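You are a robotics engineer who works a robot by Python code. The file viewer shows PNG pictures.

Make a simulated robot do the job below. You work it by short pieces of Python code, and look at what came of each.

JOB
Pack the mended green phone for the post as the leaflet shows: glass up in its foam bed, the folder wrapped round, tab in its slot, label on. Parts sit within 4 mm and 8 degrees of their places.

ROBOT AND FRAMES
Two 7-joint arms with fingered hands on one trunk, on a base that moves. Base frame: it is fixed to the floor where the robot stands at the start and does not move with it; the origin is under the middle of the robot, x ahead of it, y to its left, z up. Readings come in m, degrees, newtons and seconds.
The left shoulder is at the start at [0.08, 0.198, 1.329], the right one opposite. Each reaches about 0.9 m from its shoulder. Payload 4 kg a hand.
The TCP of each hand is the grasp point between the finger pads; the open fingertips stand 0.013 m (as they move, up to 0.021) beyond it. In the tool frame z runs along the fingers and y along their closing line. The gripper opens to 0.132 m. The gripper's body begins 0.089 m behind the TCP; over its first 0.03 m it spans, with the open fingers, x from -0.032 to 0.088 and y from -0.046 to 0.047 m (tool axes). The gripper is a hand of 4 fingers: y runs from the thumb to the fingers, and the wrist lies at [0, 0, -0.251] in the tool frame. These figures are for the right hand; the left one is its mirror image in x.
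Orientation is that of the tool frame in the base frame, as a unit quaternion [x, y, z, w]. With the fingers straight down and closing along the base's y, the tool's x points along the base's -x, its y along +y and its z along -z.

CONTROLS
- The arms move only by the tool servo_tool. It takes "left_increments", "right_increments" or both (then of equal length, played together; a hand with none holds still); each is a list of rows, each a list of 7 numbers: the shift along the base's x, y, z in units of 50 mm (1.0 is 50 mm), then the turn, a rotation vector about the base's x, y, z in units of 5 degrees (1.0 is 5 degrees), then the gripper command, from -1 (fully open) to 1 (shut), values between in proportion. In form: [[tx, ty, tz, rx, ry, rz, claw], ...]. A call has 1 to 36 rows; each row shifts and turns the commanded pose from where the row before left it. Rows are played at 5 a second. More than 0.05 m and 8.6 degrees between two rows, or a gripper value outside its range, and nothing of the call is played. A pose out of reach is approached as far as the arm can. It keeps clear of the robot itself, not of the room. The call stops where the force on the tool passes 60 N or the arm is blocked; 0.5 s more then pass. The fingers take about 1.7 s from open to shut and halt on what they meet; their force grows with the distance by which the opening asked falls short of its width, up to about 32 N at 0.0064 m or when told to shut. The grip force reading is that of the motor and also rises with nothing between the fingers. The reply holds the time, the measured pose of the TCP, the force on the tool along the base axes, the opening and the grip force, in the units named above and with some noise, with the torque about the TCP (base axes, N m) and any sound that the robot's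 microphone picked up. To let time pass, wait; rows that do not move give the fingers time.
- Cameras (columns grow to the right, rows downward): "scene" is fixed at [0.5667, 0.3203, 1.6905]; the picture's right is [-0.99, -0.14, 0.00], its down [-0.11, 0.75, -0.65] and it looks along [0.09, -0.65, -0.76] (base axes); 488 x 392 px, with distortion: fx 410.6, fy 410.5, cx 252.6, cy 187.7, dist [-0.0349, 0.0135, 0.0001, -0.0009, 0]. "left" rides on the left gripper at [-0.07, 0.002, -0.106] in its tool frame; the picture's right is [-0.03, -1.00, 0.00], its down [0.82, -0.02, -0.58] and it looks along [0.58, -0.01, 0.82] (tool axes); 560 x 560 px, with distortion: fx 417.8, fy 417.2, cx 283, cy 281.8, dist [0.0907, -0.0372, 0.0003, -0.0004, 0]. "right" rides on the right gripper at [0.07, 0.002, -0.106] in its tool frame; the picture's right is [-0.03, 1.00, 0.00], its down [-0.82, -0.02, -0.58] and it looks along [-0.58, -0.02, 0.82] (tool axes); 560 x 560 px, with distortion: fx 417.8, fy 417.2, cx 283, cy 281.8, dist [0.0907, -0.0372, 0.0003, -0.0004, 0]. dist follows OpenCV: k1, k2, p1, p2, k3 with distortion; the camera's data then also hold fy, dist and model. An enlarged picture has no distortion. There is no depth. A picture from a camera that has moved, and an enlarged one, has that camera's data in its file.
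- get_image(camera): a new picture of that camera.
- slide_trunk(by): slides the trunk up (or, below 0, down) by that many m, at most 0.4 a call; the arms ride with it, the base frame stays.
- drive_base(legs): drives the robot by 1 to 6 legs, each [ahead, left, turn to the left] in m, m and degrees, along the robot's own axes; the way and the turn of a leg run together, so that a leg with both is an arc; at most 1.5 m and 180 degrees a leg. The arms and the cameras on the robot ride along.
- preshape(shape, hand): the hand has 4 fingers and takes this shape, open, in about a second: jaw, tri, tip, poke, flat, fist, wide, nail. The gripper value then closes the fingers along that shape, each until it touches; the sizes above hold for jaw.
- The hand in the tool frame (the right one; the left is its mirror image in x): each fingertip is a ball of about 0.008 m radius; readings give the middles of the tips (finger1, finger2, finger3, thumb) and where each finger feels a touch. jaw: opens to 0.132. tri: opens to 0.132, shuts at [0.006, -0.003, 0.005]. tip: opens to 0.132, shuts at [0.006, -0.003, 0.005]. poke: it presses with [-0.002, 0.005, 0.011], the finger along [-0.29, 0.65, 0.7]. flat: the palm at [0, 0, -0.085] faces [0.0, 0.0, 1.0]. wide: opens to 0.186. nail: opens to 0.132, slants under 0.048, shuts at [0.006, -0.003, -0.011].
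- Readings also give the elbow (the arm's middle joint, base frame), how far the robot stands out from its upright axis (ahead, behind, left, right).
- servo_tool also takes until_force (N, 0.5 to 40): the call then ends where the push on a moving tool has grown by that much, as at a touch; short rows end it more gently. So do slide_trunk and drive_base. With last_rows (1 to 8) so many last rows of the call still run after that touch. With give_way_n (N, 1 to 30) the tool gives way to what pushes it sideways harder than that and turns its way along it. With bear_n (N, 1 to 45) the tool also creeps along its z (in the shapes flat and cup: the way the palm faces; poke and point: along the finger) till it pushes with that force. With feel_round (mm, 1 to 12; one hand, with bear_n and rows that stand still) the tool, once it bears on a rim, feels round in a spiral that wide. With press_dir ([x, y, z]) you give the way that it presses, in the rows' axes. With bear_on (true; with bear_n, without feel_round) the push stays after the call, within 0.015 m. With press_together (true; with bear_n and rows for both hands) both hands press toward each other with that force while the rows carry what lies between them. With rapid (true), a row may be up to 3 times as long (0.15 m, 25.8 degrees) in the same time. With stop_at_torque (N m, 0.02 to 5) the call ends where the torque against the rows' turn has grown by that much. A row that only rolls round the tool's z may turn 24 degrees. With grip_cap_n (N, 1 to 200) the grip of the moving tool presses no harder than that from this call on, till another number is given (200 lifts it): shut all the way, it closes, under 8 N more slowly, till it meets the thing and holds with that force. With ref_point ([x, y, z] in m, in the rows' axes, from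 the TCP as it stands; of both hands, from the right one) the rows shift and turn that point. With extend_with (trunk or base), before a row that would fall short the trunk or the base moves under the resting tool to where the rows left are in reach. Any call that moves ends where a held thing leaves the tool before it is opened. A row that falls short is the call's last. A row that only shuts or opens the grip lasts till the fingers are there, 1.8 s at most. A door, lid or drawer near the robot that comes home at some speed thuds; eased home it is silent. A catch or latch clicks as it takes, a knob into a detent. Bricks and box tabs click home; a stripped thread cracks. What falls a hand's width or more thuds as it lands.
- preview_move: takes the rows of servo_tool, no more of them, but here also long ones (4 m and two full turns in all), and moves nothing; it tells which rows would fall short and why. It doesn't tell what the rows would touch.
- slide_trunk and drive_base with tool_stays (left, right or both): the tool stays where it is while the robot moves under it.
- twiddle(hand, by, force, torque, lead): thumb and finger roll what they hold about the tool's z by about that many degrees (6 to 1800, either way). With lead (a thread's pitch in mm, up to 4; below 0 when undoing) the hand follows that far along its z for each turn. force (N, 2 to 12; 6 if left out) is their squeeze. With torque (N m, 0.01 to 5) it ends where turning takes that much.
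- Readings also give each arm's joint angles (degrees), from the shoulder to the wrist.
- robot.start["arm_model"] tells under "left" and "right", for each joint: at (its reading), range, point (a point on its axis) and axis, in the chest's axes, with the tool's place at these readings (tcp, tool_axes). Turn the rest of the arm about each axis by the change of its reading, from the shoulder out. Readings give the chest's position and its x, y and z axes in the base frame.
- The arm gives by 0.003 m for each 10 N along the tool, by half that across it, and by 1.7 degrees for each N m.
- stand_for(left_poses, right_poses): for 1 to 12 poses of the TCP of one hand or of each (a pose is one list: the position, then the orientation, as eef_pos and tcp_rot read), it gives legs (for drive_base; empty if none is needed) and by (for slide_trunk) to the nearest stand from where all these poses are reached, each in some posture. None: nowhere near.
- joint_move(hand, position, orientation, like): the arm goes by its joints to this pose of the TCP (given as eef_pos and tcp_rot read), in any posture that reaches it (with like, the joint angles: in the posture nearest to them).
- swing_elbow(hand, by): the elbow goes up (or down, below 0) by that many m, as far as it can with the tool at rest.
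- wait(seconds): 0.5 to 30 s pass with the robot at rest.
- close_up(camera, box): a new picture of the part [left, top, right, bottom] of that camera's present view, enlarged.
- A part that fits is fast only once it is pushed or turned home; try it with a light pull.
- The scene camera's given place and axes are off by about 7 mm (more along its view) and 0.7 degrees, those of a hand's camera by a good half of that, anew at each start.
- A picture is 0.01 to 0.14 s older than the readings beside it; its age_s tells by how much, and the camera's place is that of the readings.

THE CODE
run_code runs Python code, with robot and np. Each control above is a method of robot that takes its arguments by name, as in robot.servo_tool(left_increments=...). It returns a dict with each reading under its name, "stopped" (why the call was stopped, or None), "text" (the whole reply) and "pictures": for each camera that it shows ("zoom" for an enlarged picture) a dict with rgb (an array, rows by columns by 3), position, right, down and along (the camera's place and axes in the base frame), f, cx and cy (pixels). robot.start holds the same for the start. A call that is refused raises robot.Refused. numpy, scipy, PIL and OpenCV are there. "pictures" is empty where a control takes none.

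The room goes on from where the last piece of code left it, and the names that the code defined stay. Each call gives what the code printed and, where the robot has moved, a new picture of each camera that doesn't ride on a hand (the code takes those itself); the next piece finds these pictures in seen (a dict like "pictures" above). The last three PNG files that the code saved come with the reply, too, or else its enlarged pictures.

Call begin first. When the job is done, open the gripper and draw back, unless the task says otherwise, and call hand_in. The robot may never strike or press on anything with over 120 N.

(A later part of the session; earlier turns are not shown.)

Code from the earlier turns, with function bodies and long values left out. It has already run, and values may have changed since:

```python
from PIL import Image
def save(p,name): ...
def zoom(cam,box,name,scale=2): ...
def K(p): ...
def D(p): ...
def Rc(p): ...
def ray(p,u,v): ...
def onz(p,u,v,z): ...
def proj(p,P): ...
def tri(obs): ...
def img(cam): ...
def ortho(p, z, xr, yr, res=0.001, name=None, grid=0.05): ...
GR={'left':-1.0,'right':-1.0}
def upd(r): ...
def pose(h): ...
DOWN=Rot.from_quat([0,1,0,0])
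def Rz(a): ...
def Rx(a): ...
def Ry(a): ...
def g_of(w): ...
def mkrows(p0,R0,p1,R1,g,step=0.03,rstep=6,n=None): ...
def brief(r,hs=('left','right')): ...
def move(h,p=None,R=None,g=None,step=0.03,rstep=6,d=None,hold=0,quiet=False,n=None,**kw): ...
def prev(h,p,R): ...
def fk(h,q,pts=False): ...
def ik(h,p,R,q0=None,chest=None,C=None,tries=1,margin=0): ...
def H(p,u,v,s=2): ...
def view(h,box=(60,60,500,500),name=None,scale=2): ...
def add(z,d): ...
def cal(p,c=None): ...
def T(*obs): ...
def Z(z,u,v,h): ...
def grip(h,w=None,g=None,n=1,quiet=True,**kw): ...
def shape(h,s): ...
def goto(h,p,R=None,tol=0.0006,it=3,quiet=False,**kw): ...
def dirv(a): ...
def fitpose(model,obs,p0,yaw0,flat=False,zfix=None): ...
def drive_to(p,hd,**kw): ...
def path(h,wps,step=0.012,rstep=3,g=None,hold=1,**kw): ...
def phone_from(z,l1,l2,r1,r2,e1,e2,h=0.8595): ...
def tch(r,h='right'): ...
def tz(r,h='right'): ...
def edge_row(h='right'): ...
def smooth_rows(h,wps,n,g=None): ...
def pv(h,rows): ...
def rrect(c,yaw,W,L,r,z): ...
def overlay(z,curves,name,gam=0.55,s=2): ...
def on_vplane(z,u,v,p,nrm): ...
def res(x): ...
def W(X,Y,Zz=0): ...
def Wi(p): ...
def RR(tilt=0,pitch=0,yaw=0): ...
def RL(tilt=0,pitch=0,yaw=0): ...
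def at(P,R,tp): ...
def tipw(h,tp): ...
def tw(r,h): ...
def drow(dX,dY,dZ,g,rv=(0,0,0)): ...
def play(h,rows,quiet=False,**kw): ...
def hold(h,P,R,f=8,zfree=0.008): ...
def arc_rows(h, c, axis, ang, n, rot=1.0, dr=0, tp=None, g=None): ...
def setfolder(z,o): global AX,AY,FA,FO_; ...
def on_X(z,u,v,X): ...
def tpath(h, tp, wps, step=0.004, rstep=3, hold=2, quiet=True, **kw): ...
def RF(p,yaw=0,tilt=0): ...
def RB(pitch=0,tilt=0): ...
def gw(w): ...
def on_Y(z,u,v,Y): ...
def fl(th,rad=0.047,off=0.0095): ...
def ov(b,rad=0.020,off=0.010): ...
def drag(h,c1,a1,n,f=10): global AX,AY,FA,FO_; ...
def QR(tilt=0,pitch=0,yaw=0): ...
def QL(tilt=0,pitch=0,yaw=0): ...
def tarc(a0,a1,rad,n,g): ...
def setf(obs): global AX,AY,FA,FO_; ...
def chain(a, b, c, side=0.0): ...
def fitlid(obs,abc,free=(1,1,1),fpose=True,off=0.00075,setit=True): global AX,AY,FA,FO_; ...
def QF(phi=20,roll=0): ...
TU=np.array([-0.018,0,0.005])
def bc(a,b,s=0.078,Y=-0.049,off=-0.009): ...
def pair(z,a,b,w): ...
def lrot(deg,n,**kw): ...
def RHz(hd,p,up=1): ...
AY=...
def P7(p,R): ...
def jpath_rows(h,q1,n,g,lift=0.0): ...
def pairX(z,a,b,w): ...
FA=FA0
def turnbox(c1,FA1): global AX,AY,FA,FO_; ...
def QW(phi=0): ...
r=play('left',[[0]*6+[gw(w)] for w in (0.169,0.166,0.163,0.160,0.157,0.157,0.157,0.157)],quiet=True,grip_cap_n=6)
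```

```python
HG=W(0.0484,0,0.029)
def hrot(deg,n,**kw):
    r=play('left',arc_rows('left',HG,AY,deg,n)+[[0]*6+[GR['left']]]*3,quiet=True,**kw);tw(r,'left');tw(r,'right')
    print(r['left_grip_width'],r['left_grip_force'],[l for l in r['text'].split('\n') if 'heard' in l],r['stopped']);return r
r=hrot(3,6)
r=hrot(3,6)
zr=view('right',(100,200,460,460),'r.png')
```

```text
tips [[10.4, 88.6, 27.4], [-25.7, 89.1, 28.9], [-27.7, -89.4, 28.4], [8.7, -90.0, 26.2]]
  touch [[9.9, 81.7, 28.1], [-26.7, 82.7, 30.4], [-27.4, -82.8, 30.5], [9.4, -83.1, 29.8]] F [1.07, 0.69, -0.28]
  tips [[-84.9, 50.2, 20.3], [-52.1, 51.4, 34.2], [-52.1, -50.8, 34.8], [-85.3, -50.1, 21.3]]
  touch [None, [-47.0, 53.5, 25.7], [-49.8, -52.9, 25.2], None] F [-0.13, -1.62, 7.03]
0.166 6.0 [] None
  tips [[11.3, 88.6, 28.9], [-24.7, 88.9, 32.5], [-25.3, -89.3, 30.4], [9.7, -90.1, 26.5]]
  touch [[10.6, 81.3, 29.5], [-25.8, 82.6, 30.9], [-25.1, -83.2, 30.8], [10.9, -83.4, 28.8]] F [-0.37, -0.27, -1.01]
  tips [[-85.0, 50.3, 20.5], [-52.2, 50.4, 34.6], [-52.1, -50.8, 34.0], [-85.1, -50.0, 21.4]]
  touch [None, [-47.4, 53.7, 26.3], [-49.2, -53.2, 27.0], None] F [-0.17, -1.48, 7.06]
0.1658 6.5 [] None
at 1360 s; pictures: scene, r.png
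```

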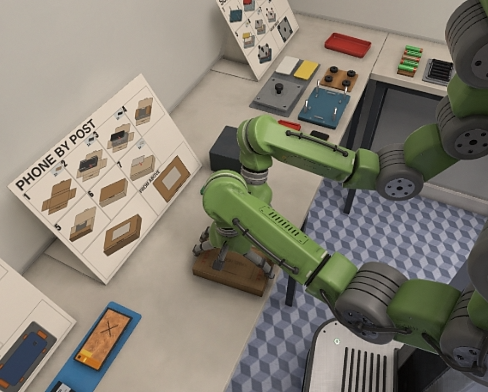

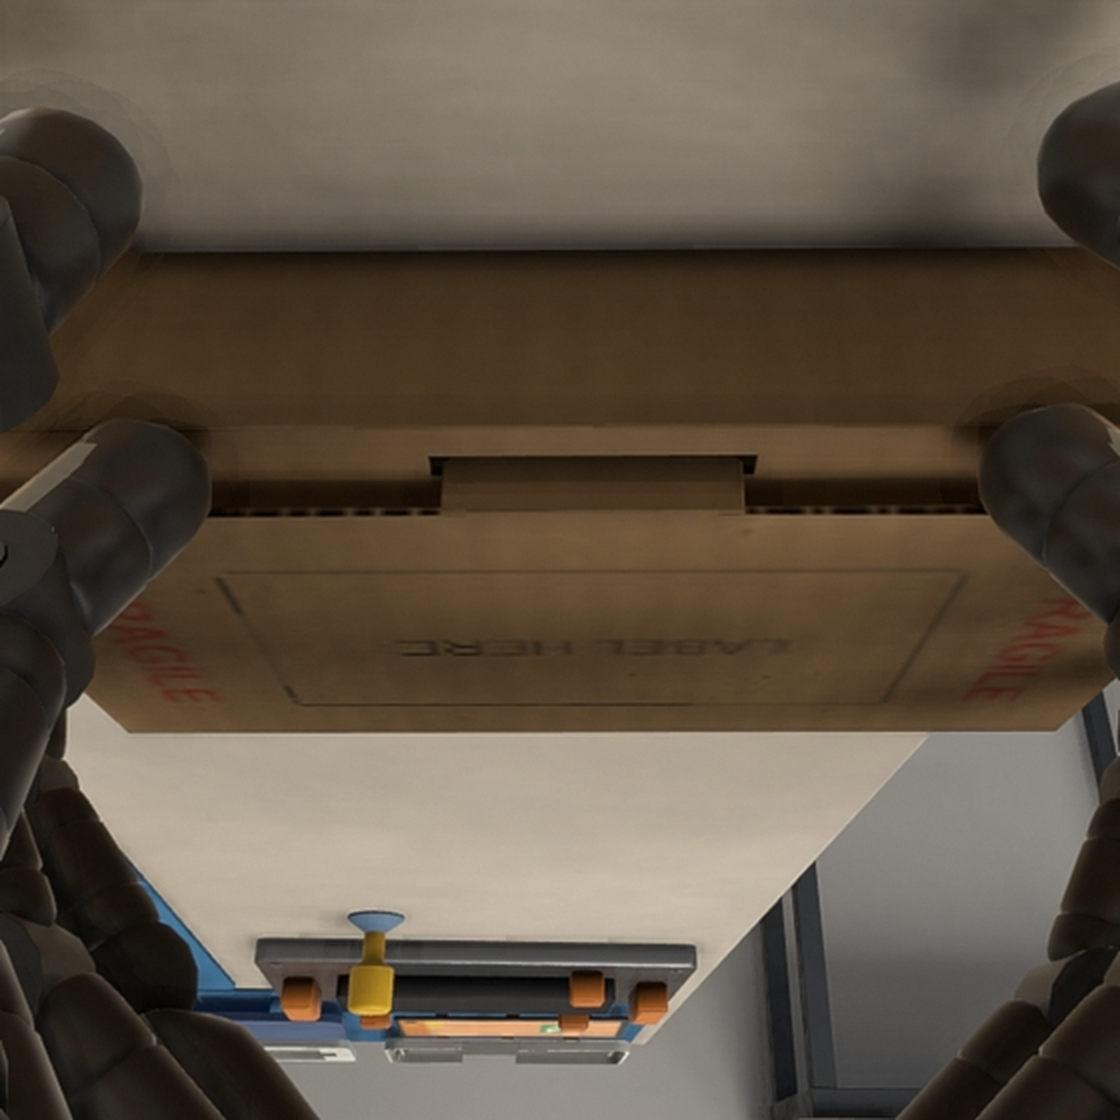

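```python
r=play('left',[[0]*6+[gw(0.150)]]*4,quiet=True,grip_cap_n=12);tw(r,'left');print(r['left_grip_width'],r['left_grip_force'],[l for l in r['text'].split('\n') if 'heard' in l])
r=hrot(3,6)
zr=view('right',(100,200,460,460),'r.png')
```

```text
tips [[9.9, 88.3, 29.2], [-25.6, 88.4, 33.3], [-26.4, -88.0, 31.1], [9.4, -89.1, 28.4]]
  touch [[9.6, 84.0, 29.5], [-26.0, 83.2, 30.7], [-25.9, -82.9, 30.8], [9.9, -82.7, 28.9]] F [-1.14, -0.36, 0.84]
0.1655 12.1 []
  tips [[10.5, 82.8, 32.9], [-26.3, 75.6, 34.9], [-26.7, -82.3, 34.3], [9.4, -88.0, 31.5]]
  touch [[10.0, 82.2, 27.8], [-27.0, 74.6, 26.9], [-26.7, -81.1, 27.7], [9.7, -83.9, 28.1]] F [0.81, 1.12, 8.49]
  tips [[-85.0, 50.1, 20.6], [-51.5, 50.1, 34.5], [-51.7, -50.1, 35.4], [-85.1, -50.2, 21.3]]
  touch [None, [-47.4, 53.3, 26.9], [-49.2, -53.1, 25.6], None] F [0.4, -1.93, 8.16]
0.1492 5.0 ['heard: click'] None
at 1364 s; pictures: scene, r.png
```

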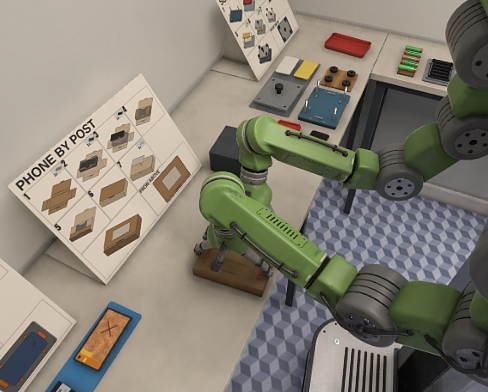

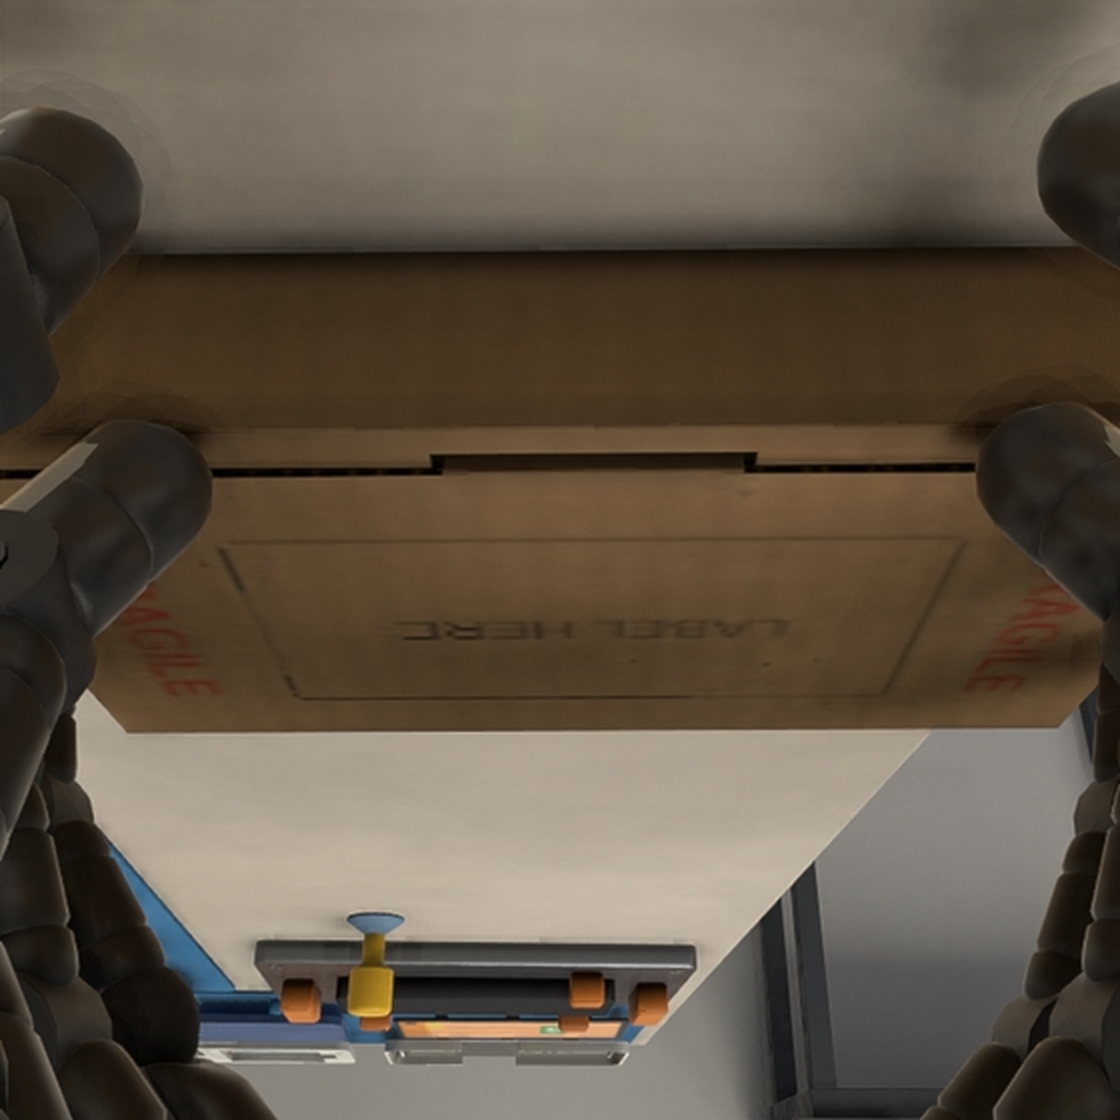

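```python
r=move('left',d=[0,0,0.02],step=0.004,quiet=True,hold=1);tw(r,'left');print([l for l in r['text'].split('\n') if 'heard' in l])
r=move('left',W(0.005,0.02,0.08),QW(0),step=0.01,quiet=True,grip_cap_n=200)
r=shape('left','jaw');tw(r,'left')
r=grip('left',0.09,n=3);tw(r,'left');tw(r,'right');print(r['left_joint angles'])
for gam in (25,35,45):
    R=Rz(FA)*Rx(-gam)*DOWN
    print(gam,Rz(-FA).apply(R.apply([0,0,1])).round(2),Rz(-FA).apply(R.apply([0,1,0])).round(2))
    TE=np.array([0,0.053,0.005])
    p=at(W(-0.008,0.10,0.028),R,TE)
    p0,R0=pose('left')
    print(pv('left',mkrows(p0,R0,p,R,GR['left'],0.03,6))['text'][:300])
```

```text
t=1365.3 stop=stopped in row 7 (left hand): the held thing left the tool; the commanded pose is now the measured one
 left p=[ 0.6778 -0.1634  0.8974] q=[-0.633  0.771 -0.045 -0.063] F=[-0.4, 0.0, 0.0] M=[0.01, 0.02, 0.05] w=0.1445 gf=0.0
  # right_still pressing with: 7 | right_touch: [-, [-0.0193, 0.0535, 0.0146], [-0.0172, -0.0532, 0.0137], -] | left joints allow a turn about the tool's z of: [150.0, -200.0] | heard: click | stopped in row 7 (left hand): the held thing left the tool; the commanded pose is now the measured one
  tips [[10.3, 81.5, 43.8], [-25.6, 81.1, 48.1], [-26.1, -84.0, 47.7], [9.9, -84.5, 41.3]]
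  touch [None, None, None, None] F [-0.4, 0.0, 0.0]
['heard: click']
  tips [[23.6, 95.2, 74.4], [-12.7, 94.4, 74.0], [-12.9, -54.8, 74.6], [23.1, -53.7, 75.6]]
  touch [None, None, None, None] F [0.5, 0.5, 0.0]
  tips [[23.4, 73.1, 74.6], [-12.5, 71.8, 73.5], [-13.0, -32.7, 73.4], [23.4, -32.7, 75.0]]
  touch [None, None, None, None] F [0.12, -0.15, 0.15]
  tips [[-85.0, 50.1, 20.1], [-51.8, 50.7, 34.3], [-51.6, -50.0, 34.5], [-84.9, -50.2, 20.9]]
  touch [None, [-46.3, 53.1, 26.0], [-48.9, -52.8, 25.6], None] F [-0.76, -1.25, 6.75]
[-28.2, -15.4, 64.5, 60.0, 126.3, 139.7, -31.1]
25 [ 0.   -0.42 -0.91] [-0.    0.91 -0.42]
PREVIEW every row is in reach
left fingertips at the last pose, as now bent (base frame): [[0.582, -0.127, 0.879], [0.576, -0.162, 0.879], [0.669, -0.181, 0.923], [0.676, -0.145, 0.924]]
every row is in reach
left fingertips at the last pose, as now bent (base frame): [[0.582, -0.127, 0.879], [0.576, -0.162, 0.879], [0.669, -0.181, 0.923], [0.676, -0.145, 0.924]]
35 [ 0.   -0.57 -0.82] [-0.    0.82 -0.57]
PREVIEW every row is in reach
left fingertips at the last pose, as now bent (base frame): [[0.582, -0.127, 0.879], [0.576, -0.162, 0.879], [0.66, -0.179, 0.939], [0.667, -0.143, 0.94]]
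every row is in reach
left fingertips at the last pose, as now bent (base frame): [[0.582, -0.127, 0.879], [0.576, -0.162, 0.879], [0.66, -0.179, 0.939], [0.667, -0.143, 0.94]]
45 [ 0.   -0.71 -0.71] [ 0.    0.71 -0.71]
PREVIEW every row is in reach
left fingertips at the last pose, as now bent (base frame): [[0.582, -0.127, 0.879], [0.576, -0.162, 0.88], [0.649, -0.176, 0.954], [0.655, -0.141, 0.955]]
every row is in reach
left fingertips at the last pose, as now bent (base frame): [[0.582, -0.127, 0.879], [0.576, -0.162, 0.88], [0.649, -0.176, 0.954], [0.655, -0.141, 0.955]]
at 1370 s; pictures: scene
```

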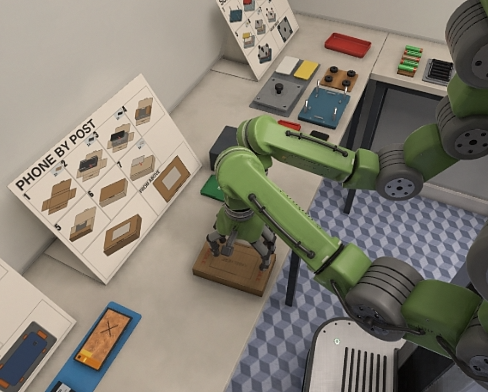

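```python
r=play('right',[[0]*6+[GR['right']]]*8,bear_n=12,bear_on=True,press_dir=[0,0,-1],quiet=True);tw(r,'right')
RE=Rz(FA)*Rx(-20)*DOWN;TE=np.array([0,0.0523,0.005])
r=tpath('left',TE,[((-0.010,0.104,0.06),RE),((-0.010,0.102,0.0285),RE)],step=0.008)
r=goto('left',at(W(-0.010,0.097,0.0285),RE,TE),RE,quiet=True);tw(r,'left')
r=play('left',[[0]*6+[GR['left']]]*12,bear_n=3,press_dir=list(-AY),quiet=True);tw(r,'left');tw(r,'right');print([l for l in r['text'].split('\n') if 'heard' in l])
zs=zoom('scene',[170,210,300,310],'s.png');zl=view('left',(0,100,400,500),'l.png')
```

```text
tips [[-85.0, 50.0, 19.9], [-51.9, 50.6, 34.4], [-51.7, -50.1, 34.7], [-85.0, -50.3, 20.8]]
  touch [None, [-47.1, 52.7, 26.3], [-47.8, -53.2, 26.3], None] F [-1.27, -1.78, 11.5]
  tips [[8.3, 105.5, 29.2], [-27.6, 103.8, 28.6], [-27.9, 5.4, 63.6], [8.5, 6.0, 65.2]]
  touch [None, None, None, None] F [0.05, -0.07, -0.46]
  tips [[6.9, 96.8, 29.0], [-29.0, 95.3, 28.3], [-29.6, -3.1, 63.4], [6.8, -2.6, 65.1]]
  touch [None, None, None, None] F [0.6, -0.4, -0.3]
  tips [[7.0, 90.3, 28.0], [-29.1, 90.9, 29.2], [-29.8, -10.6, 62.6], [6.6, -10.1, 64.3]]
  touch [[6.6, 83.8, 28.0], [-30.7, 83.1, 28.8], None, None] F [-0.4, 0.04, 0.06]
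  tips [[-84.3, 50.0, 19.6], [-50.7, 50.6, 33.3], [-51.3, -51.0, 34.3], [-84.0, -50.3, 20.3]]
  touch [None, [-45.2, 53.4, 25.7], [-47.3, -52.4, 26.1], None] F [-1.79, -1.74, 12.55]
[]
at 1380 s; pictures: scene, s.png, l.png
```

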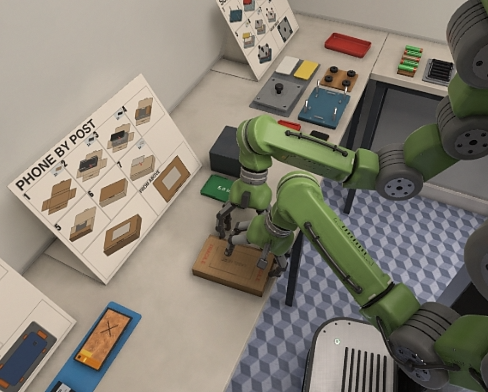

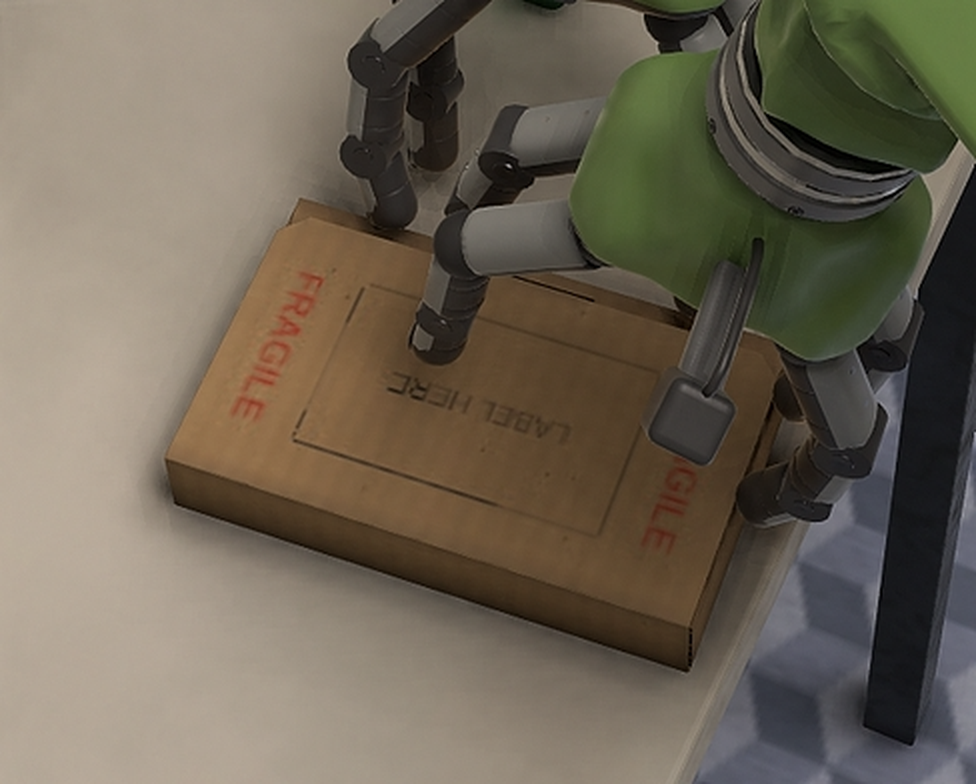

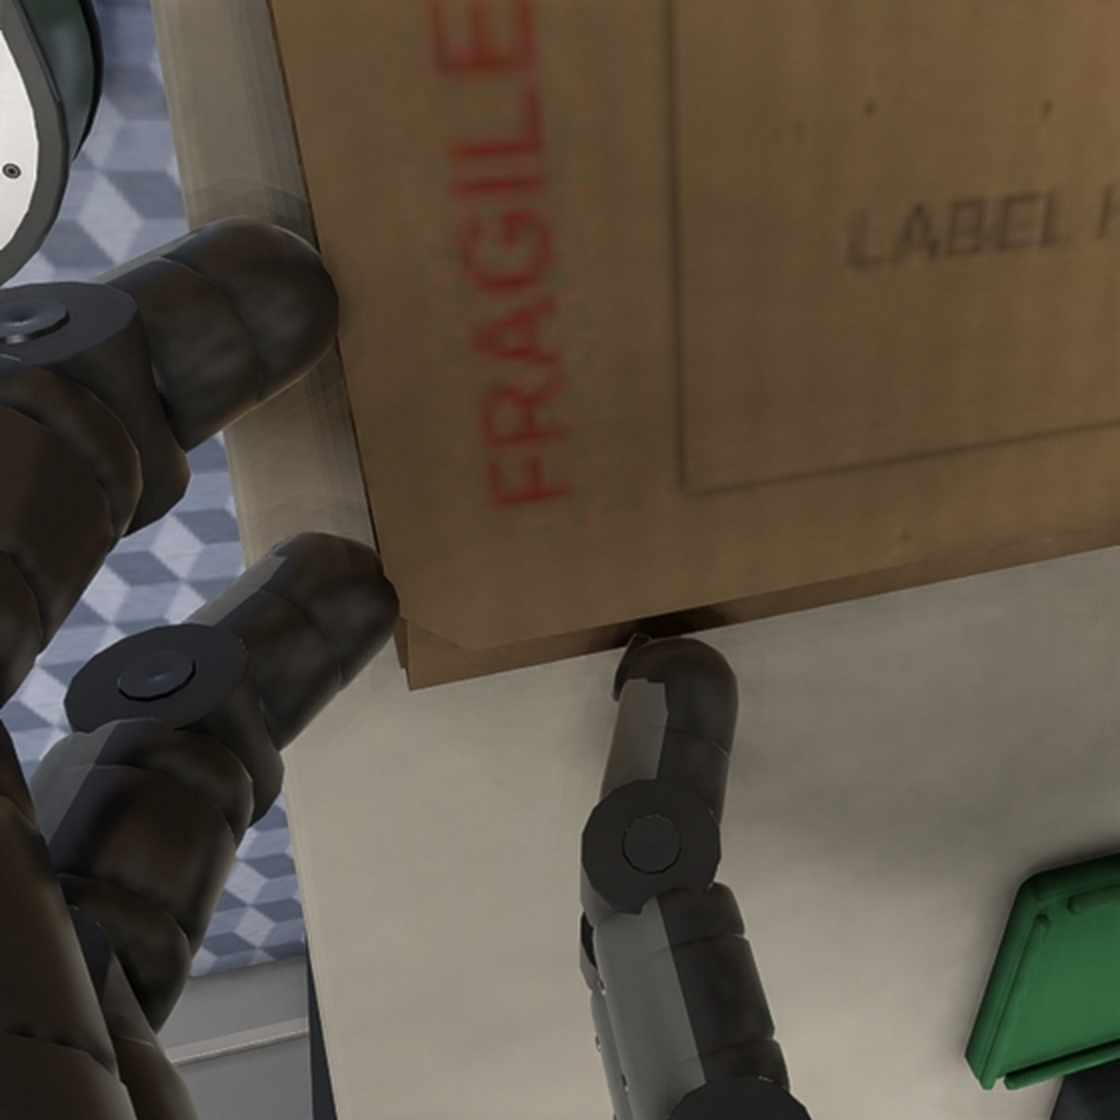

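```python
r=play('left',[[0]*6+[GR['left']]]*8,bear_n=4,press_dir=list(-AY),quiet=True);tw(r,'left');tw(r,'right');print([l for l in r['text'].split('\n') if 'heard' in l])
r=hrot(5,10,bear_n=4,press_dir=list(-AY))
zr=view('right',(100,200,460,460),'r.png');zl=view('left',(0,100,400,500),'l.png')
```

```text
tips [[6.8, 89.0, 28.5], [-29.0, 89.2, 27.8], [-29.3, -10.7, 63.1], [7.1, -10.1, 64.6]]
  touch [[6.6, 82.8, 27.9], [-29.4, 83.2, 28.8], None, None] F [-3.34, 0.66, -0.25]
  tips [[-84.0, 50.0, 19.6], [-50.4, 50.5, 33.4], [-51.3, -51.1, 34.6], [-84.1, -50.3, 20.6]]
  touch [None, [-45.2, 53.5, 25.7], [-47.0, -54.1, 26.5], None] F [-1.0, -1.72, 12.04]
[]
  tips [[7.9, 86.4, 32.6], [-28.0, 85.8, 35.7], [-25.5, -13.1, 70.4], [10.9, -12.6, 68.9]]
  touch [[8.8, 80.1, 29.2], [-27.8, 80.8, 31.9], None, None] F [-2.86, 0.71, 0.35]
  tips [[-85.1, 49.3, 18.8], [-51.5, 49.8, 32.5], [-52.6, -51.8, 33.7], [-85.4, -51.0, 19.7]]
  touch [None, [-46.5, 52.2, 24.9], [-49.0, -53.7, 25.6], None] F [0.26, -1.63, 11.62]
0.0893 0.1 [] None
at 1386 s; pictures: scene, r.png, l.png
```

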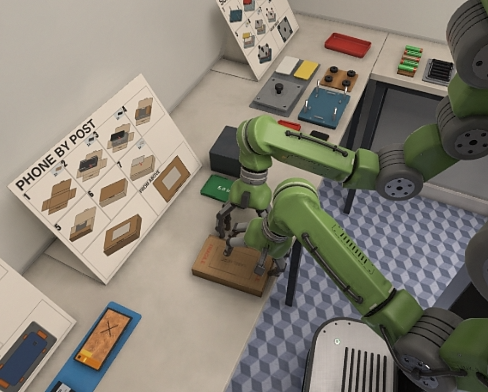

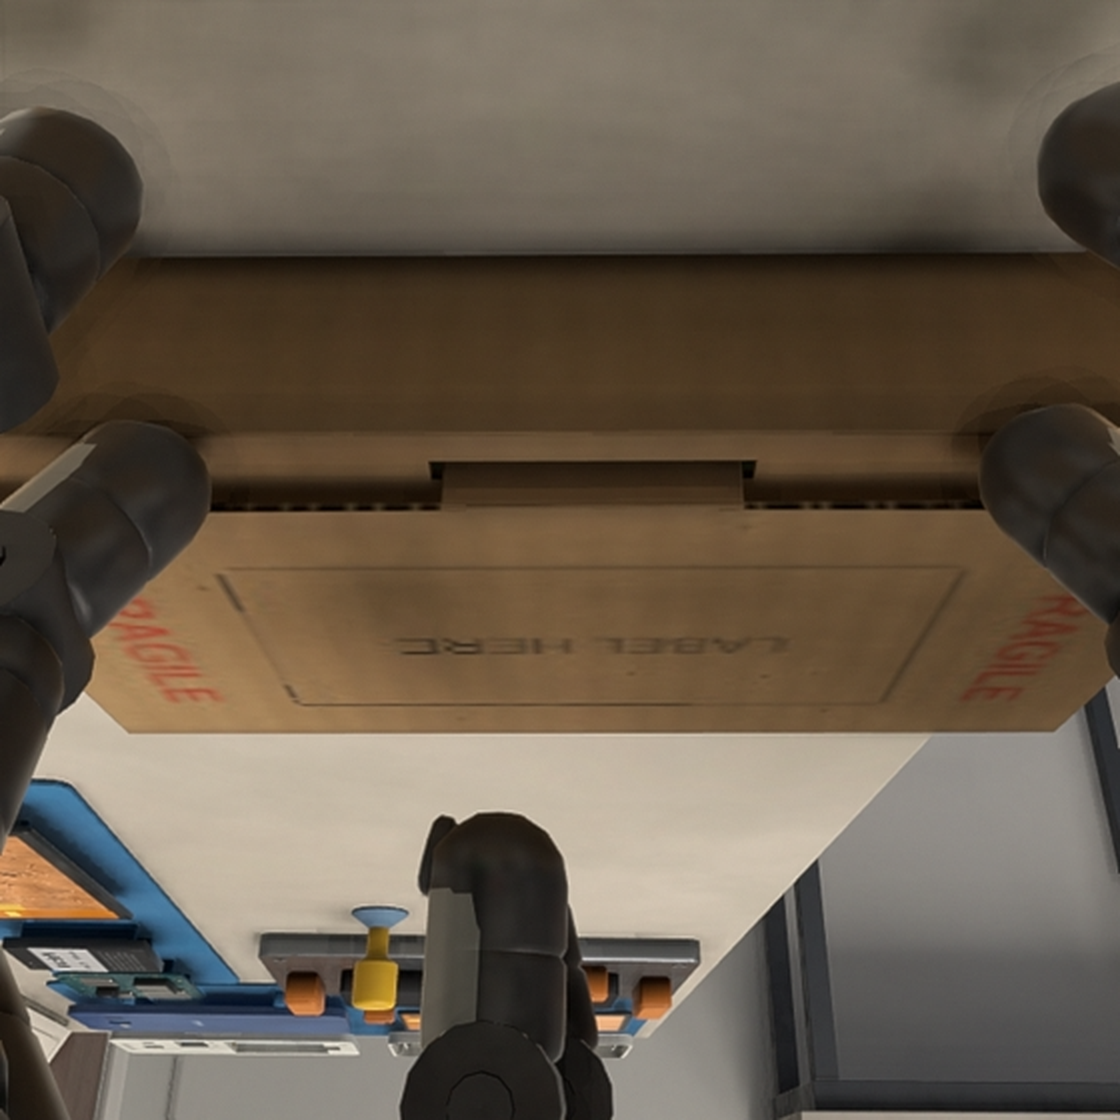

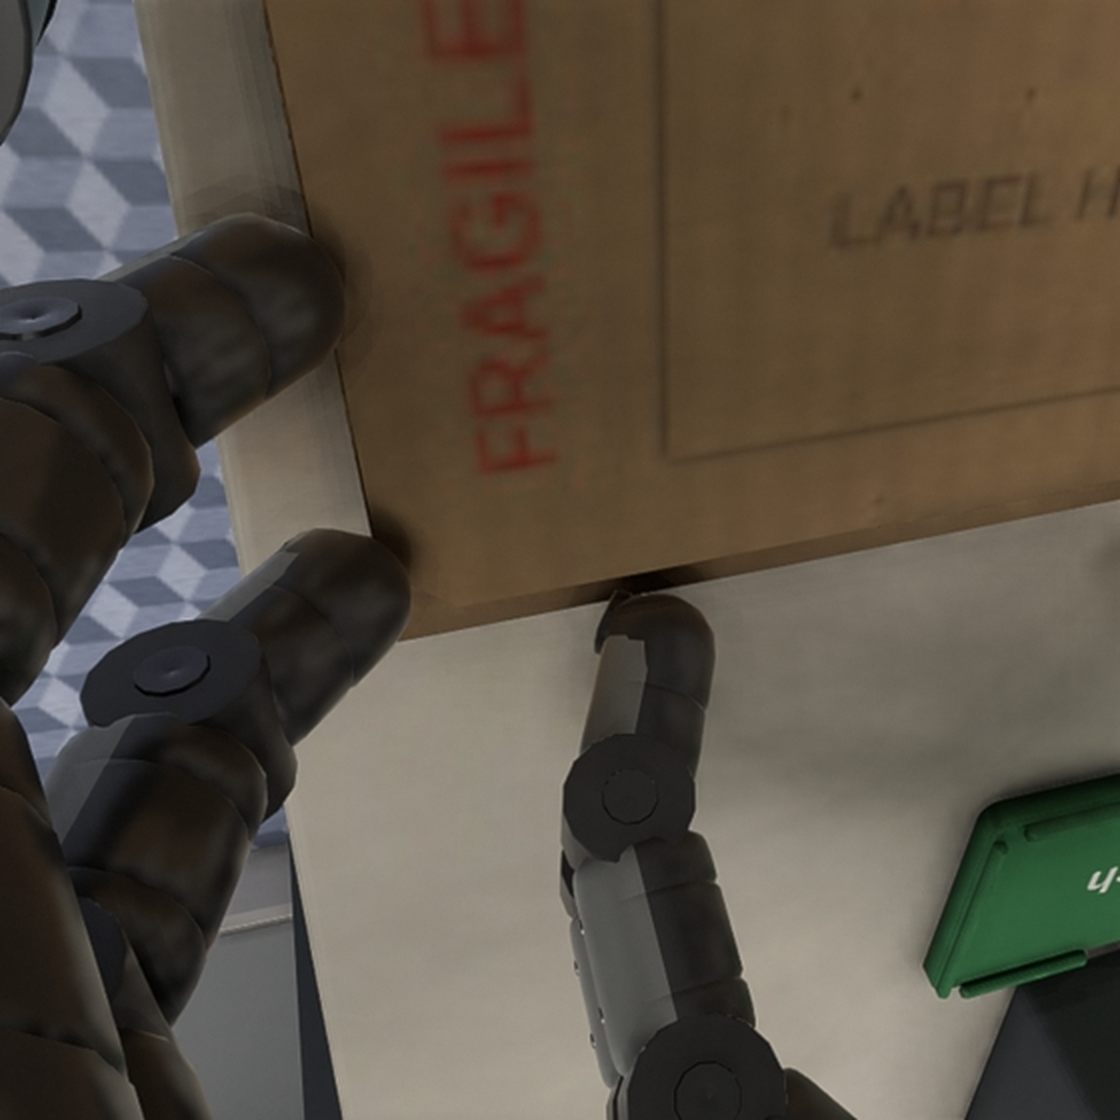

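```python
r=tpath('left',TE,[((-0.010,0.105,0.04),RE)],step=0.005)
for gam in (50,60,70):
    R=Rz(FA)*Rx(-gam)*DOWN
    p=at(W(0.009,0.10,0.034),R,TE)
    p0,R0=pose('left')
    print(gam,pv('left',mkrows(p0,R0,p,R,GR['left'],0.03,6))['text'][:400])
    print(robot.stand_for(left_poses=[list(p)+list(R.as_quat())])['text'][:300])
```

```text
tips [[7.0, 105.1, 39.6], [-28.7, 105.1, 38.6], [-28.8, 5.5, 74.6], [7.6, 6.2, 76.1]]
  touch [None, None, None, None] F [0.1, -0.22, 0.32]
PREVIEW every row is in reach
left fingertips at the last pose, as now bent (base frame): [[0.585, -0.109, 0.885], [0.578, -0.144, 0.884], [0.646, -0.158, 0.965], [0.652, -0.122, 0.966]]
50 every row is in reach
left fingertips at the last pose, as now bent (base frame): [[0.585, -0.109, 0.885], [0.578, -0.144, 0.884], [0.646, -0.158, 0.965], [0.652, -0.122, 0.966]]
legs: []
by: 0.0
PREVIEW every row is in reach
left fingertips at the last pose, as now bent (base frame): [[0.585, -0.109, 0.885], [0.579, -0.145, 0.885], [0.631, -0.155, 0.976], [0.637, -0.12, 0.977]]
60 every row is in reach
left fingertips at the last pose, as now bent (base frame): [[0.585, -0.109, 0.885], [0.579, -0.145, 0.885], [0.631, -0.155, 0.976], [0.637, -0.12, 0.977]]
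legs: []
by: 0.0
PREVIEW every row is in reach
left fingertips at the last pose, as now bent (base frame): [[0.585, -0.109, 0.885], [0.579, -0.144, 0.884], [0.615, -0.152, 0.984], [0.621, -0.116, 0.984]]
70 every row is in reach
left fingertips at the last pose, as now bent (base frame): [[0.585, -0.109, 0.885], [0.579, -0.144, 0.884], [0.615, -0.152, 0.984], [0.621, -0.116, 0.984]]
legs: []
by: 0.0
at 1388 s; pictures: scene
```

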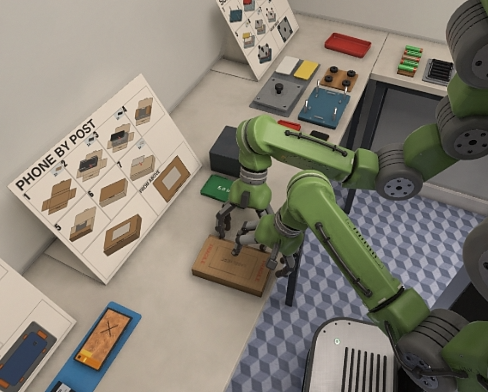

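```python
RE=Rz(FA)*Rx(-68)*DOWN
r=tpath('left',TE,[((0.009,0.112,0.036),RE)],step=0.008,rstep=3)
print(r['left_joint angles'],r['left_elbow'],r['stopped']);tw(r,'right')
zl=view('left',(0,100,400,500),'l.png');zs=zoom('scene',[190,220,310,320],'s.png')
```

```text
tips [[28.4, 112.9, 35.5], [-7.3, 112.2, 34.7], [-7.7, 71.4, 132.5], [28.7, 73.0, 133.1]]
  touch [None, None, None, None] F [-0.34, 0.14, 0.1]
[-71.8, -45.9, 28.0, 106.8, 90.9, 80.1, 58.9] [0.2891, 0.2159, 1.074] None
  tips [[-85.0, 49.5, 18.7], [-51.7, 49.2, 33.1], [-52.0, -52.0, 33.0], [-85.3, -50.8, 19.4]]
  touch [None, [-46.5, 52.3, 25.6], [-49.2, -53.4, 25.4], None] F [0.77, -2.16, 11.96]
at 1392 s; pictures: scene, l.png, s.png
```

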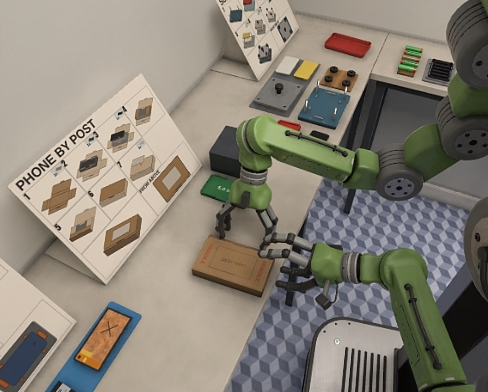

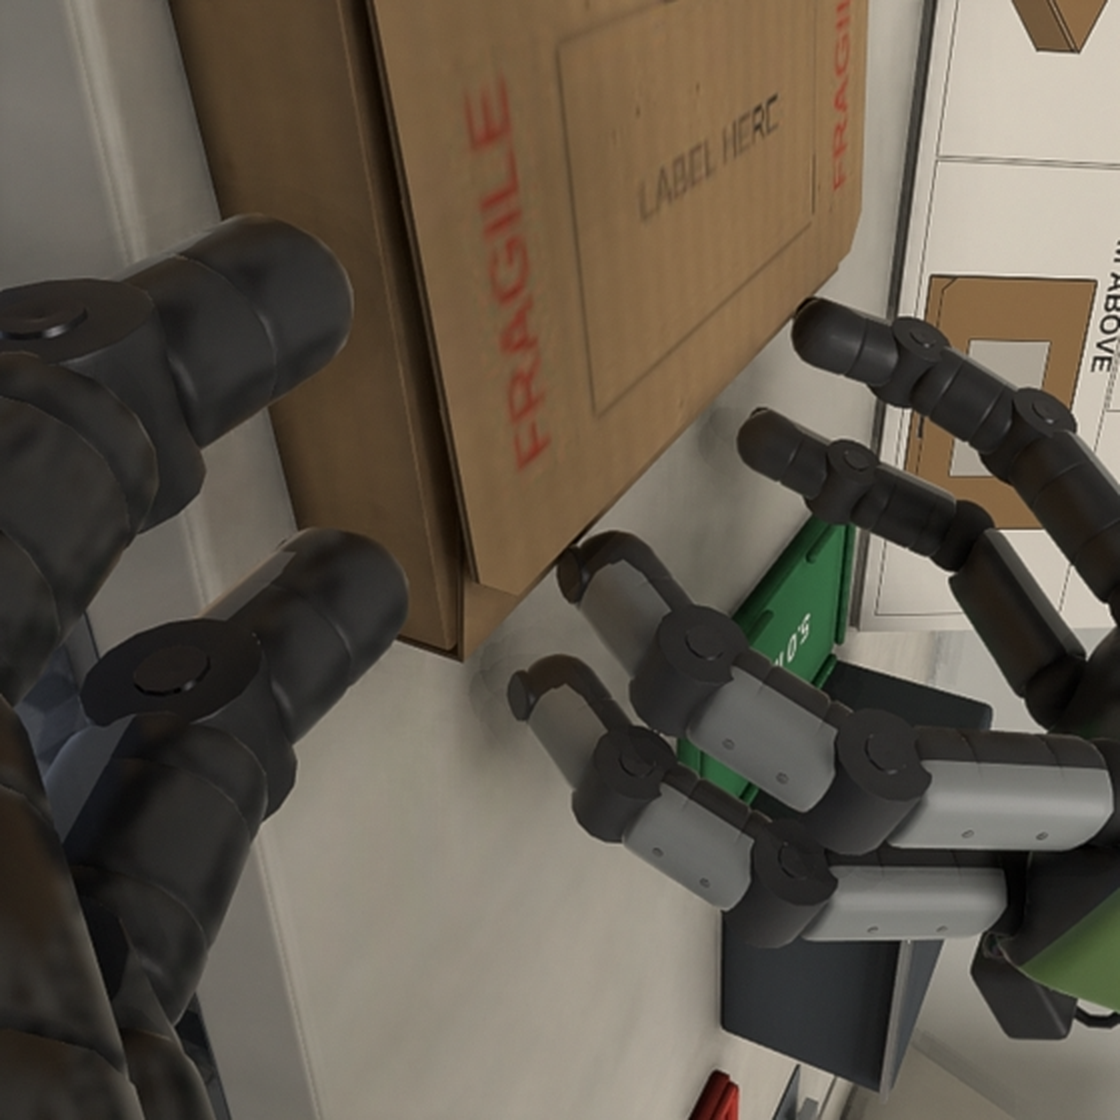

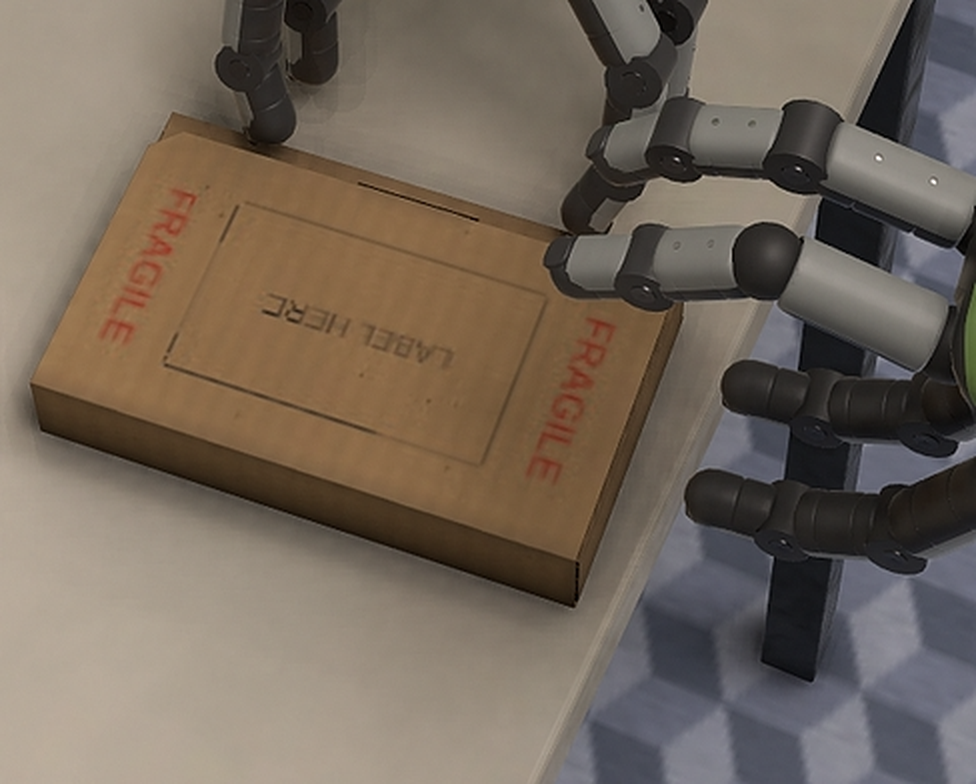

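```python
r=tpath('left',TE,[((0.0,0.135,0.045),RE)],step=0.01)
r=grip('left',0.04,n=2)
RV=Rz(FA)*Rx(-80)*DOWN;TC=np.array([-0.07,0.002,-0.106])
def camto(P,R,h='left'):
    tc=TC if h=='left' else TC*[-1,1,1]
    p=at(W(*P),R,tc);p0,R0=pose(h)
    t=pv(h,mkrows(p0,R0,p,R,GR[h],0.03,6))['text']
    if 'every row' in t: return goto(h,p,R,quiet=True,step=0.015,rstep=4)
def look(h,P,half,name,scale=2):
    im=robot.get_image(camera=h)['pictures'][h]
    d=np.array(P)-np.array(im['position']);zc=d@np.array(im['along']);u=im['cx']+im['f']*(d@np.array(im['right']))/zc;v=im['cy']+im['f']*(d@np.array(im['down']))/zc
    Wd,Hh=im['rgb'].shape[1],im['rgb'].shape[0]
    u=np.clip(u,half,Wd-half);v=np.clip(v,half,Hh-half)
    box=[int(u-half),int(v-half),int(u+half),int(v+half)]
    z=robot.close_up(camera=h,box=box)['pictures']['zoom'];z['hand']=h
    if name:
        I=Image.fromarray(np.asarray(z['rgb']).astype('uint8'));I.resize((I.width*scale,I.height*scale),Image.LANCZOS).save(name)
    return z
ims=[]
for zc in (0.040,0.035,0.030):
    r=camto((0.06,0.235,zc),RV);tw(r,'left')
    z=look('left',W(0.0,0.083,0.026),110,None)
    print(Wi(z['position']))
    I=np.asarray(Image.fromarray(np.asarray(z['rgb']).astype('uint8')).rotate(90,expand=True).resize((1120,1120),Image.LANCZOS))
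    ims.append(I[380:740])
Image.fromarray(np.vstack(ims)).save('m.png')
```

```text
tips [[18.3, 134.2, 44.9], [-17.4, 133.6, 44.1], [-18.0, 93.5, 142.2], [18.4, 95.1, 142.8]]
  touch [None, None, None, None] F [-0.08, -0.05, 0.09]
PREVIEW every row is in reach
left fingertips at the last pose, as now bent (base frame): [[0.551, -0.124, 0.847], [0.544, -0.159, 0.847], [0.554, -0.161, 0.902], [0.561, -0.126, 0.902]]
  tips [[8.1, 129.7, -4.5], [-27.3, 129.1, -5.2], [-27.6, 120.0, 51.3], [7.4, 120.1, 50.5]]
  touch [None, None, None, None] F [0.9, -0.6, 0.4]
[0.0599 0.2354 0.0397]
PREVIEW every row is in reach
left fingertips at the last pose, as now bent (base frame): [[0.551, -0.122, 0.84], [0.544, -0.157, 0.84], [0.554, -0.159, 0.895], [0.561, -0.124, 0.895]]
  tips [[8.6, 131.2, -11.8], [-26.8, 130.4, -12.6], [-27.1, 120.9, 43.8], [7.9, 121.3, 43.1]]
  touch [None, None, None, None] F [0.0, 0.9, -0.6]
[0.0596 0.2357 0.0341]
PREVIEW every row is in reach
left fingertips at the last pose, as now bent (base frame): [[0.552, -0.123, 0.837], [0.545, -0.158, 0.837], [0.554, -0.16, 0.892], [0.561, -0.124, 0.892]]
  tips [[6.8, 131.4, -15.6], [-28.6, 130.6, -16.4], [-29.0, 121.1, 40.0], [6.0, 121.4, 39.3]]
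  touch [None, None, None, None] F [0.4, 0.2, 0.2]
[0.0585 0.2375 0.0304]
at 1405 s; pictures: scene, m.png
```

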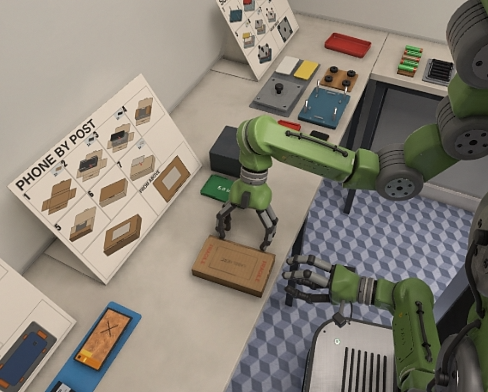

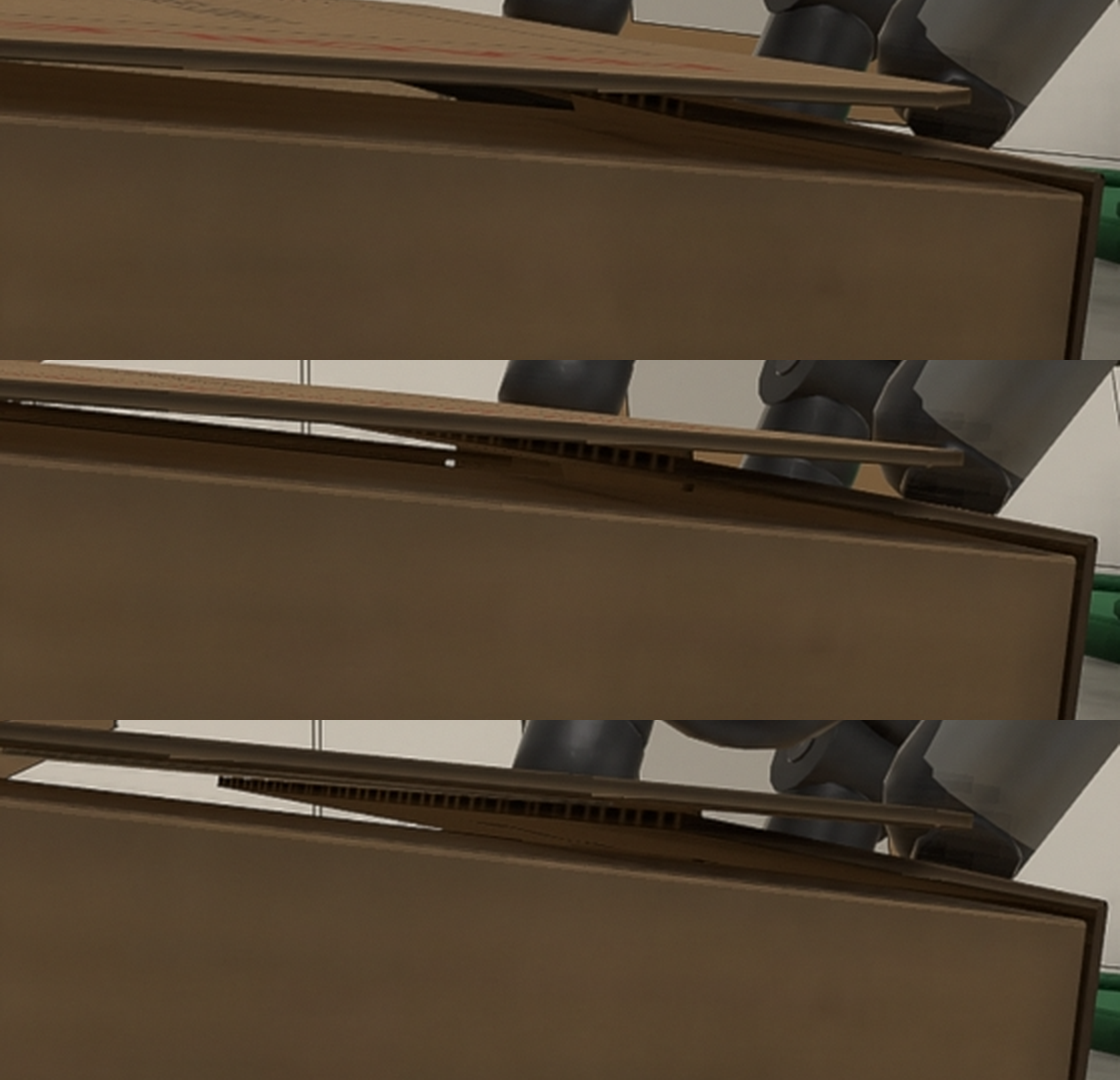

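```python
ims=[]
for zc in (0.037,0.040,0.043,0.046):
    r=camto((0.05,0.235,zc),RV)
    z=look('left',W(0.010,0.083,0.026),56,None)
    print(Wi(z['position']))
    I=Image.fromarray(np.asarray(z['rgb']).astype('uint8')).rotate(90,expand=True).resize((1120,1120),Image.LANCZOS)
    I=(255*(np.asarray(I)/255.)**0.7).astype('uint8')
    ims.append(I[400:680])
Image.fromarray(np.vstack(ims)).save('m.png')
```

```text
PREVIEW every row is in reach
left fingertips at the last pose, as now bent (base frame): [[0.55, -0.131, 0.844], [0.543, -0.167, 0.844], [0.553, -0.169, 0.899], [0.559, -0.133, 0.899]]
[0.049  0.2352 0.0377]
PREVIEW every row is in reach
left fingertips at the last pose, as now bent (base frame): [[0.551, -0.132, 0.847], [0.544, -0.168, 0.847], [0.554, -0.169, 0.902], [0.561, -0.134, 0.902]]
[0.048  0.2361 0.0405]
PREVIEW every row is in reach
left fingertips at the last pose, as now bent (base frame): [[0.55, -0.132, 0.85], [0.542, -0.168, 0.851], [0.552, -0.169, 0.906], [0.559, -0.134, 0.906]]
[0.0508 0.2347 0.0439]
PREVIEW every row is in reach
left fingertips at the last pose, as now bent (base frame): [[0.551, -0.132, 0.853], [0.544, -0.167, 0.853], [0.553, -0.169, 0.908], [0.56, -0.134, 0.908]]
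[0.0488 0.2345 0.0458]
at 1415 s; pictures: scene, m.png
```

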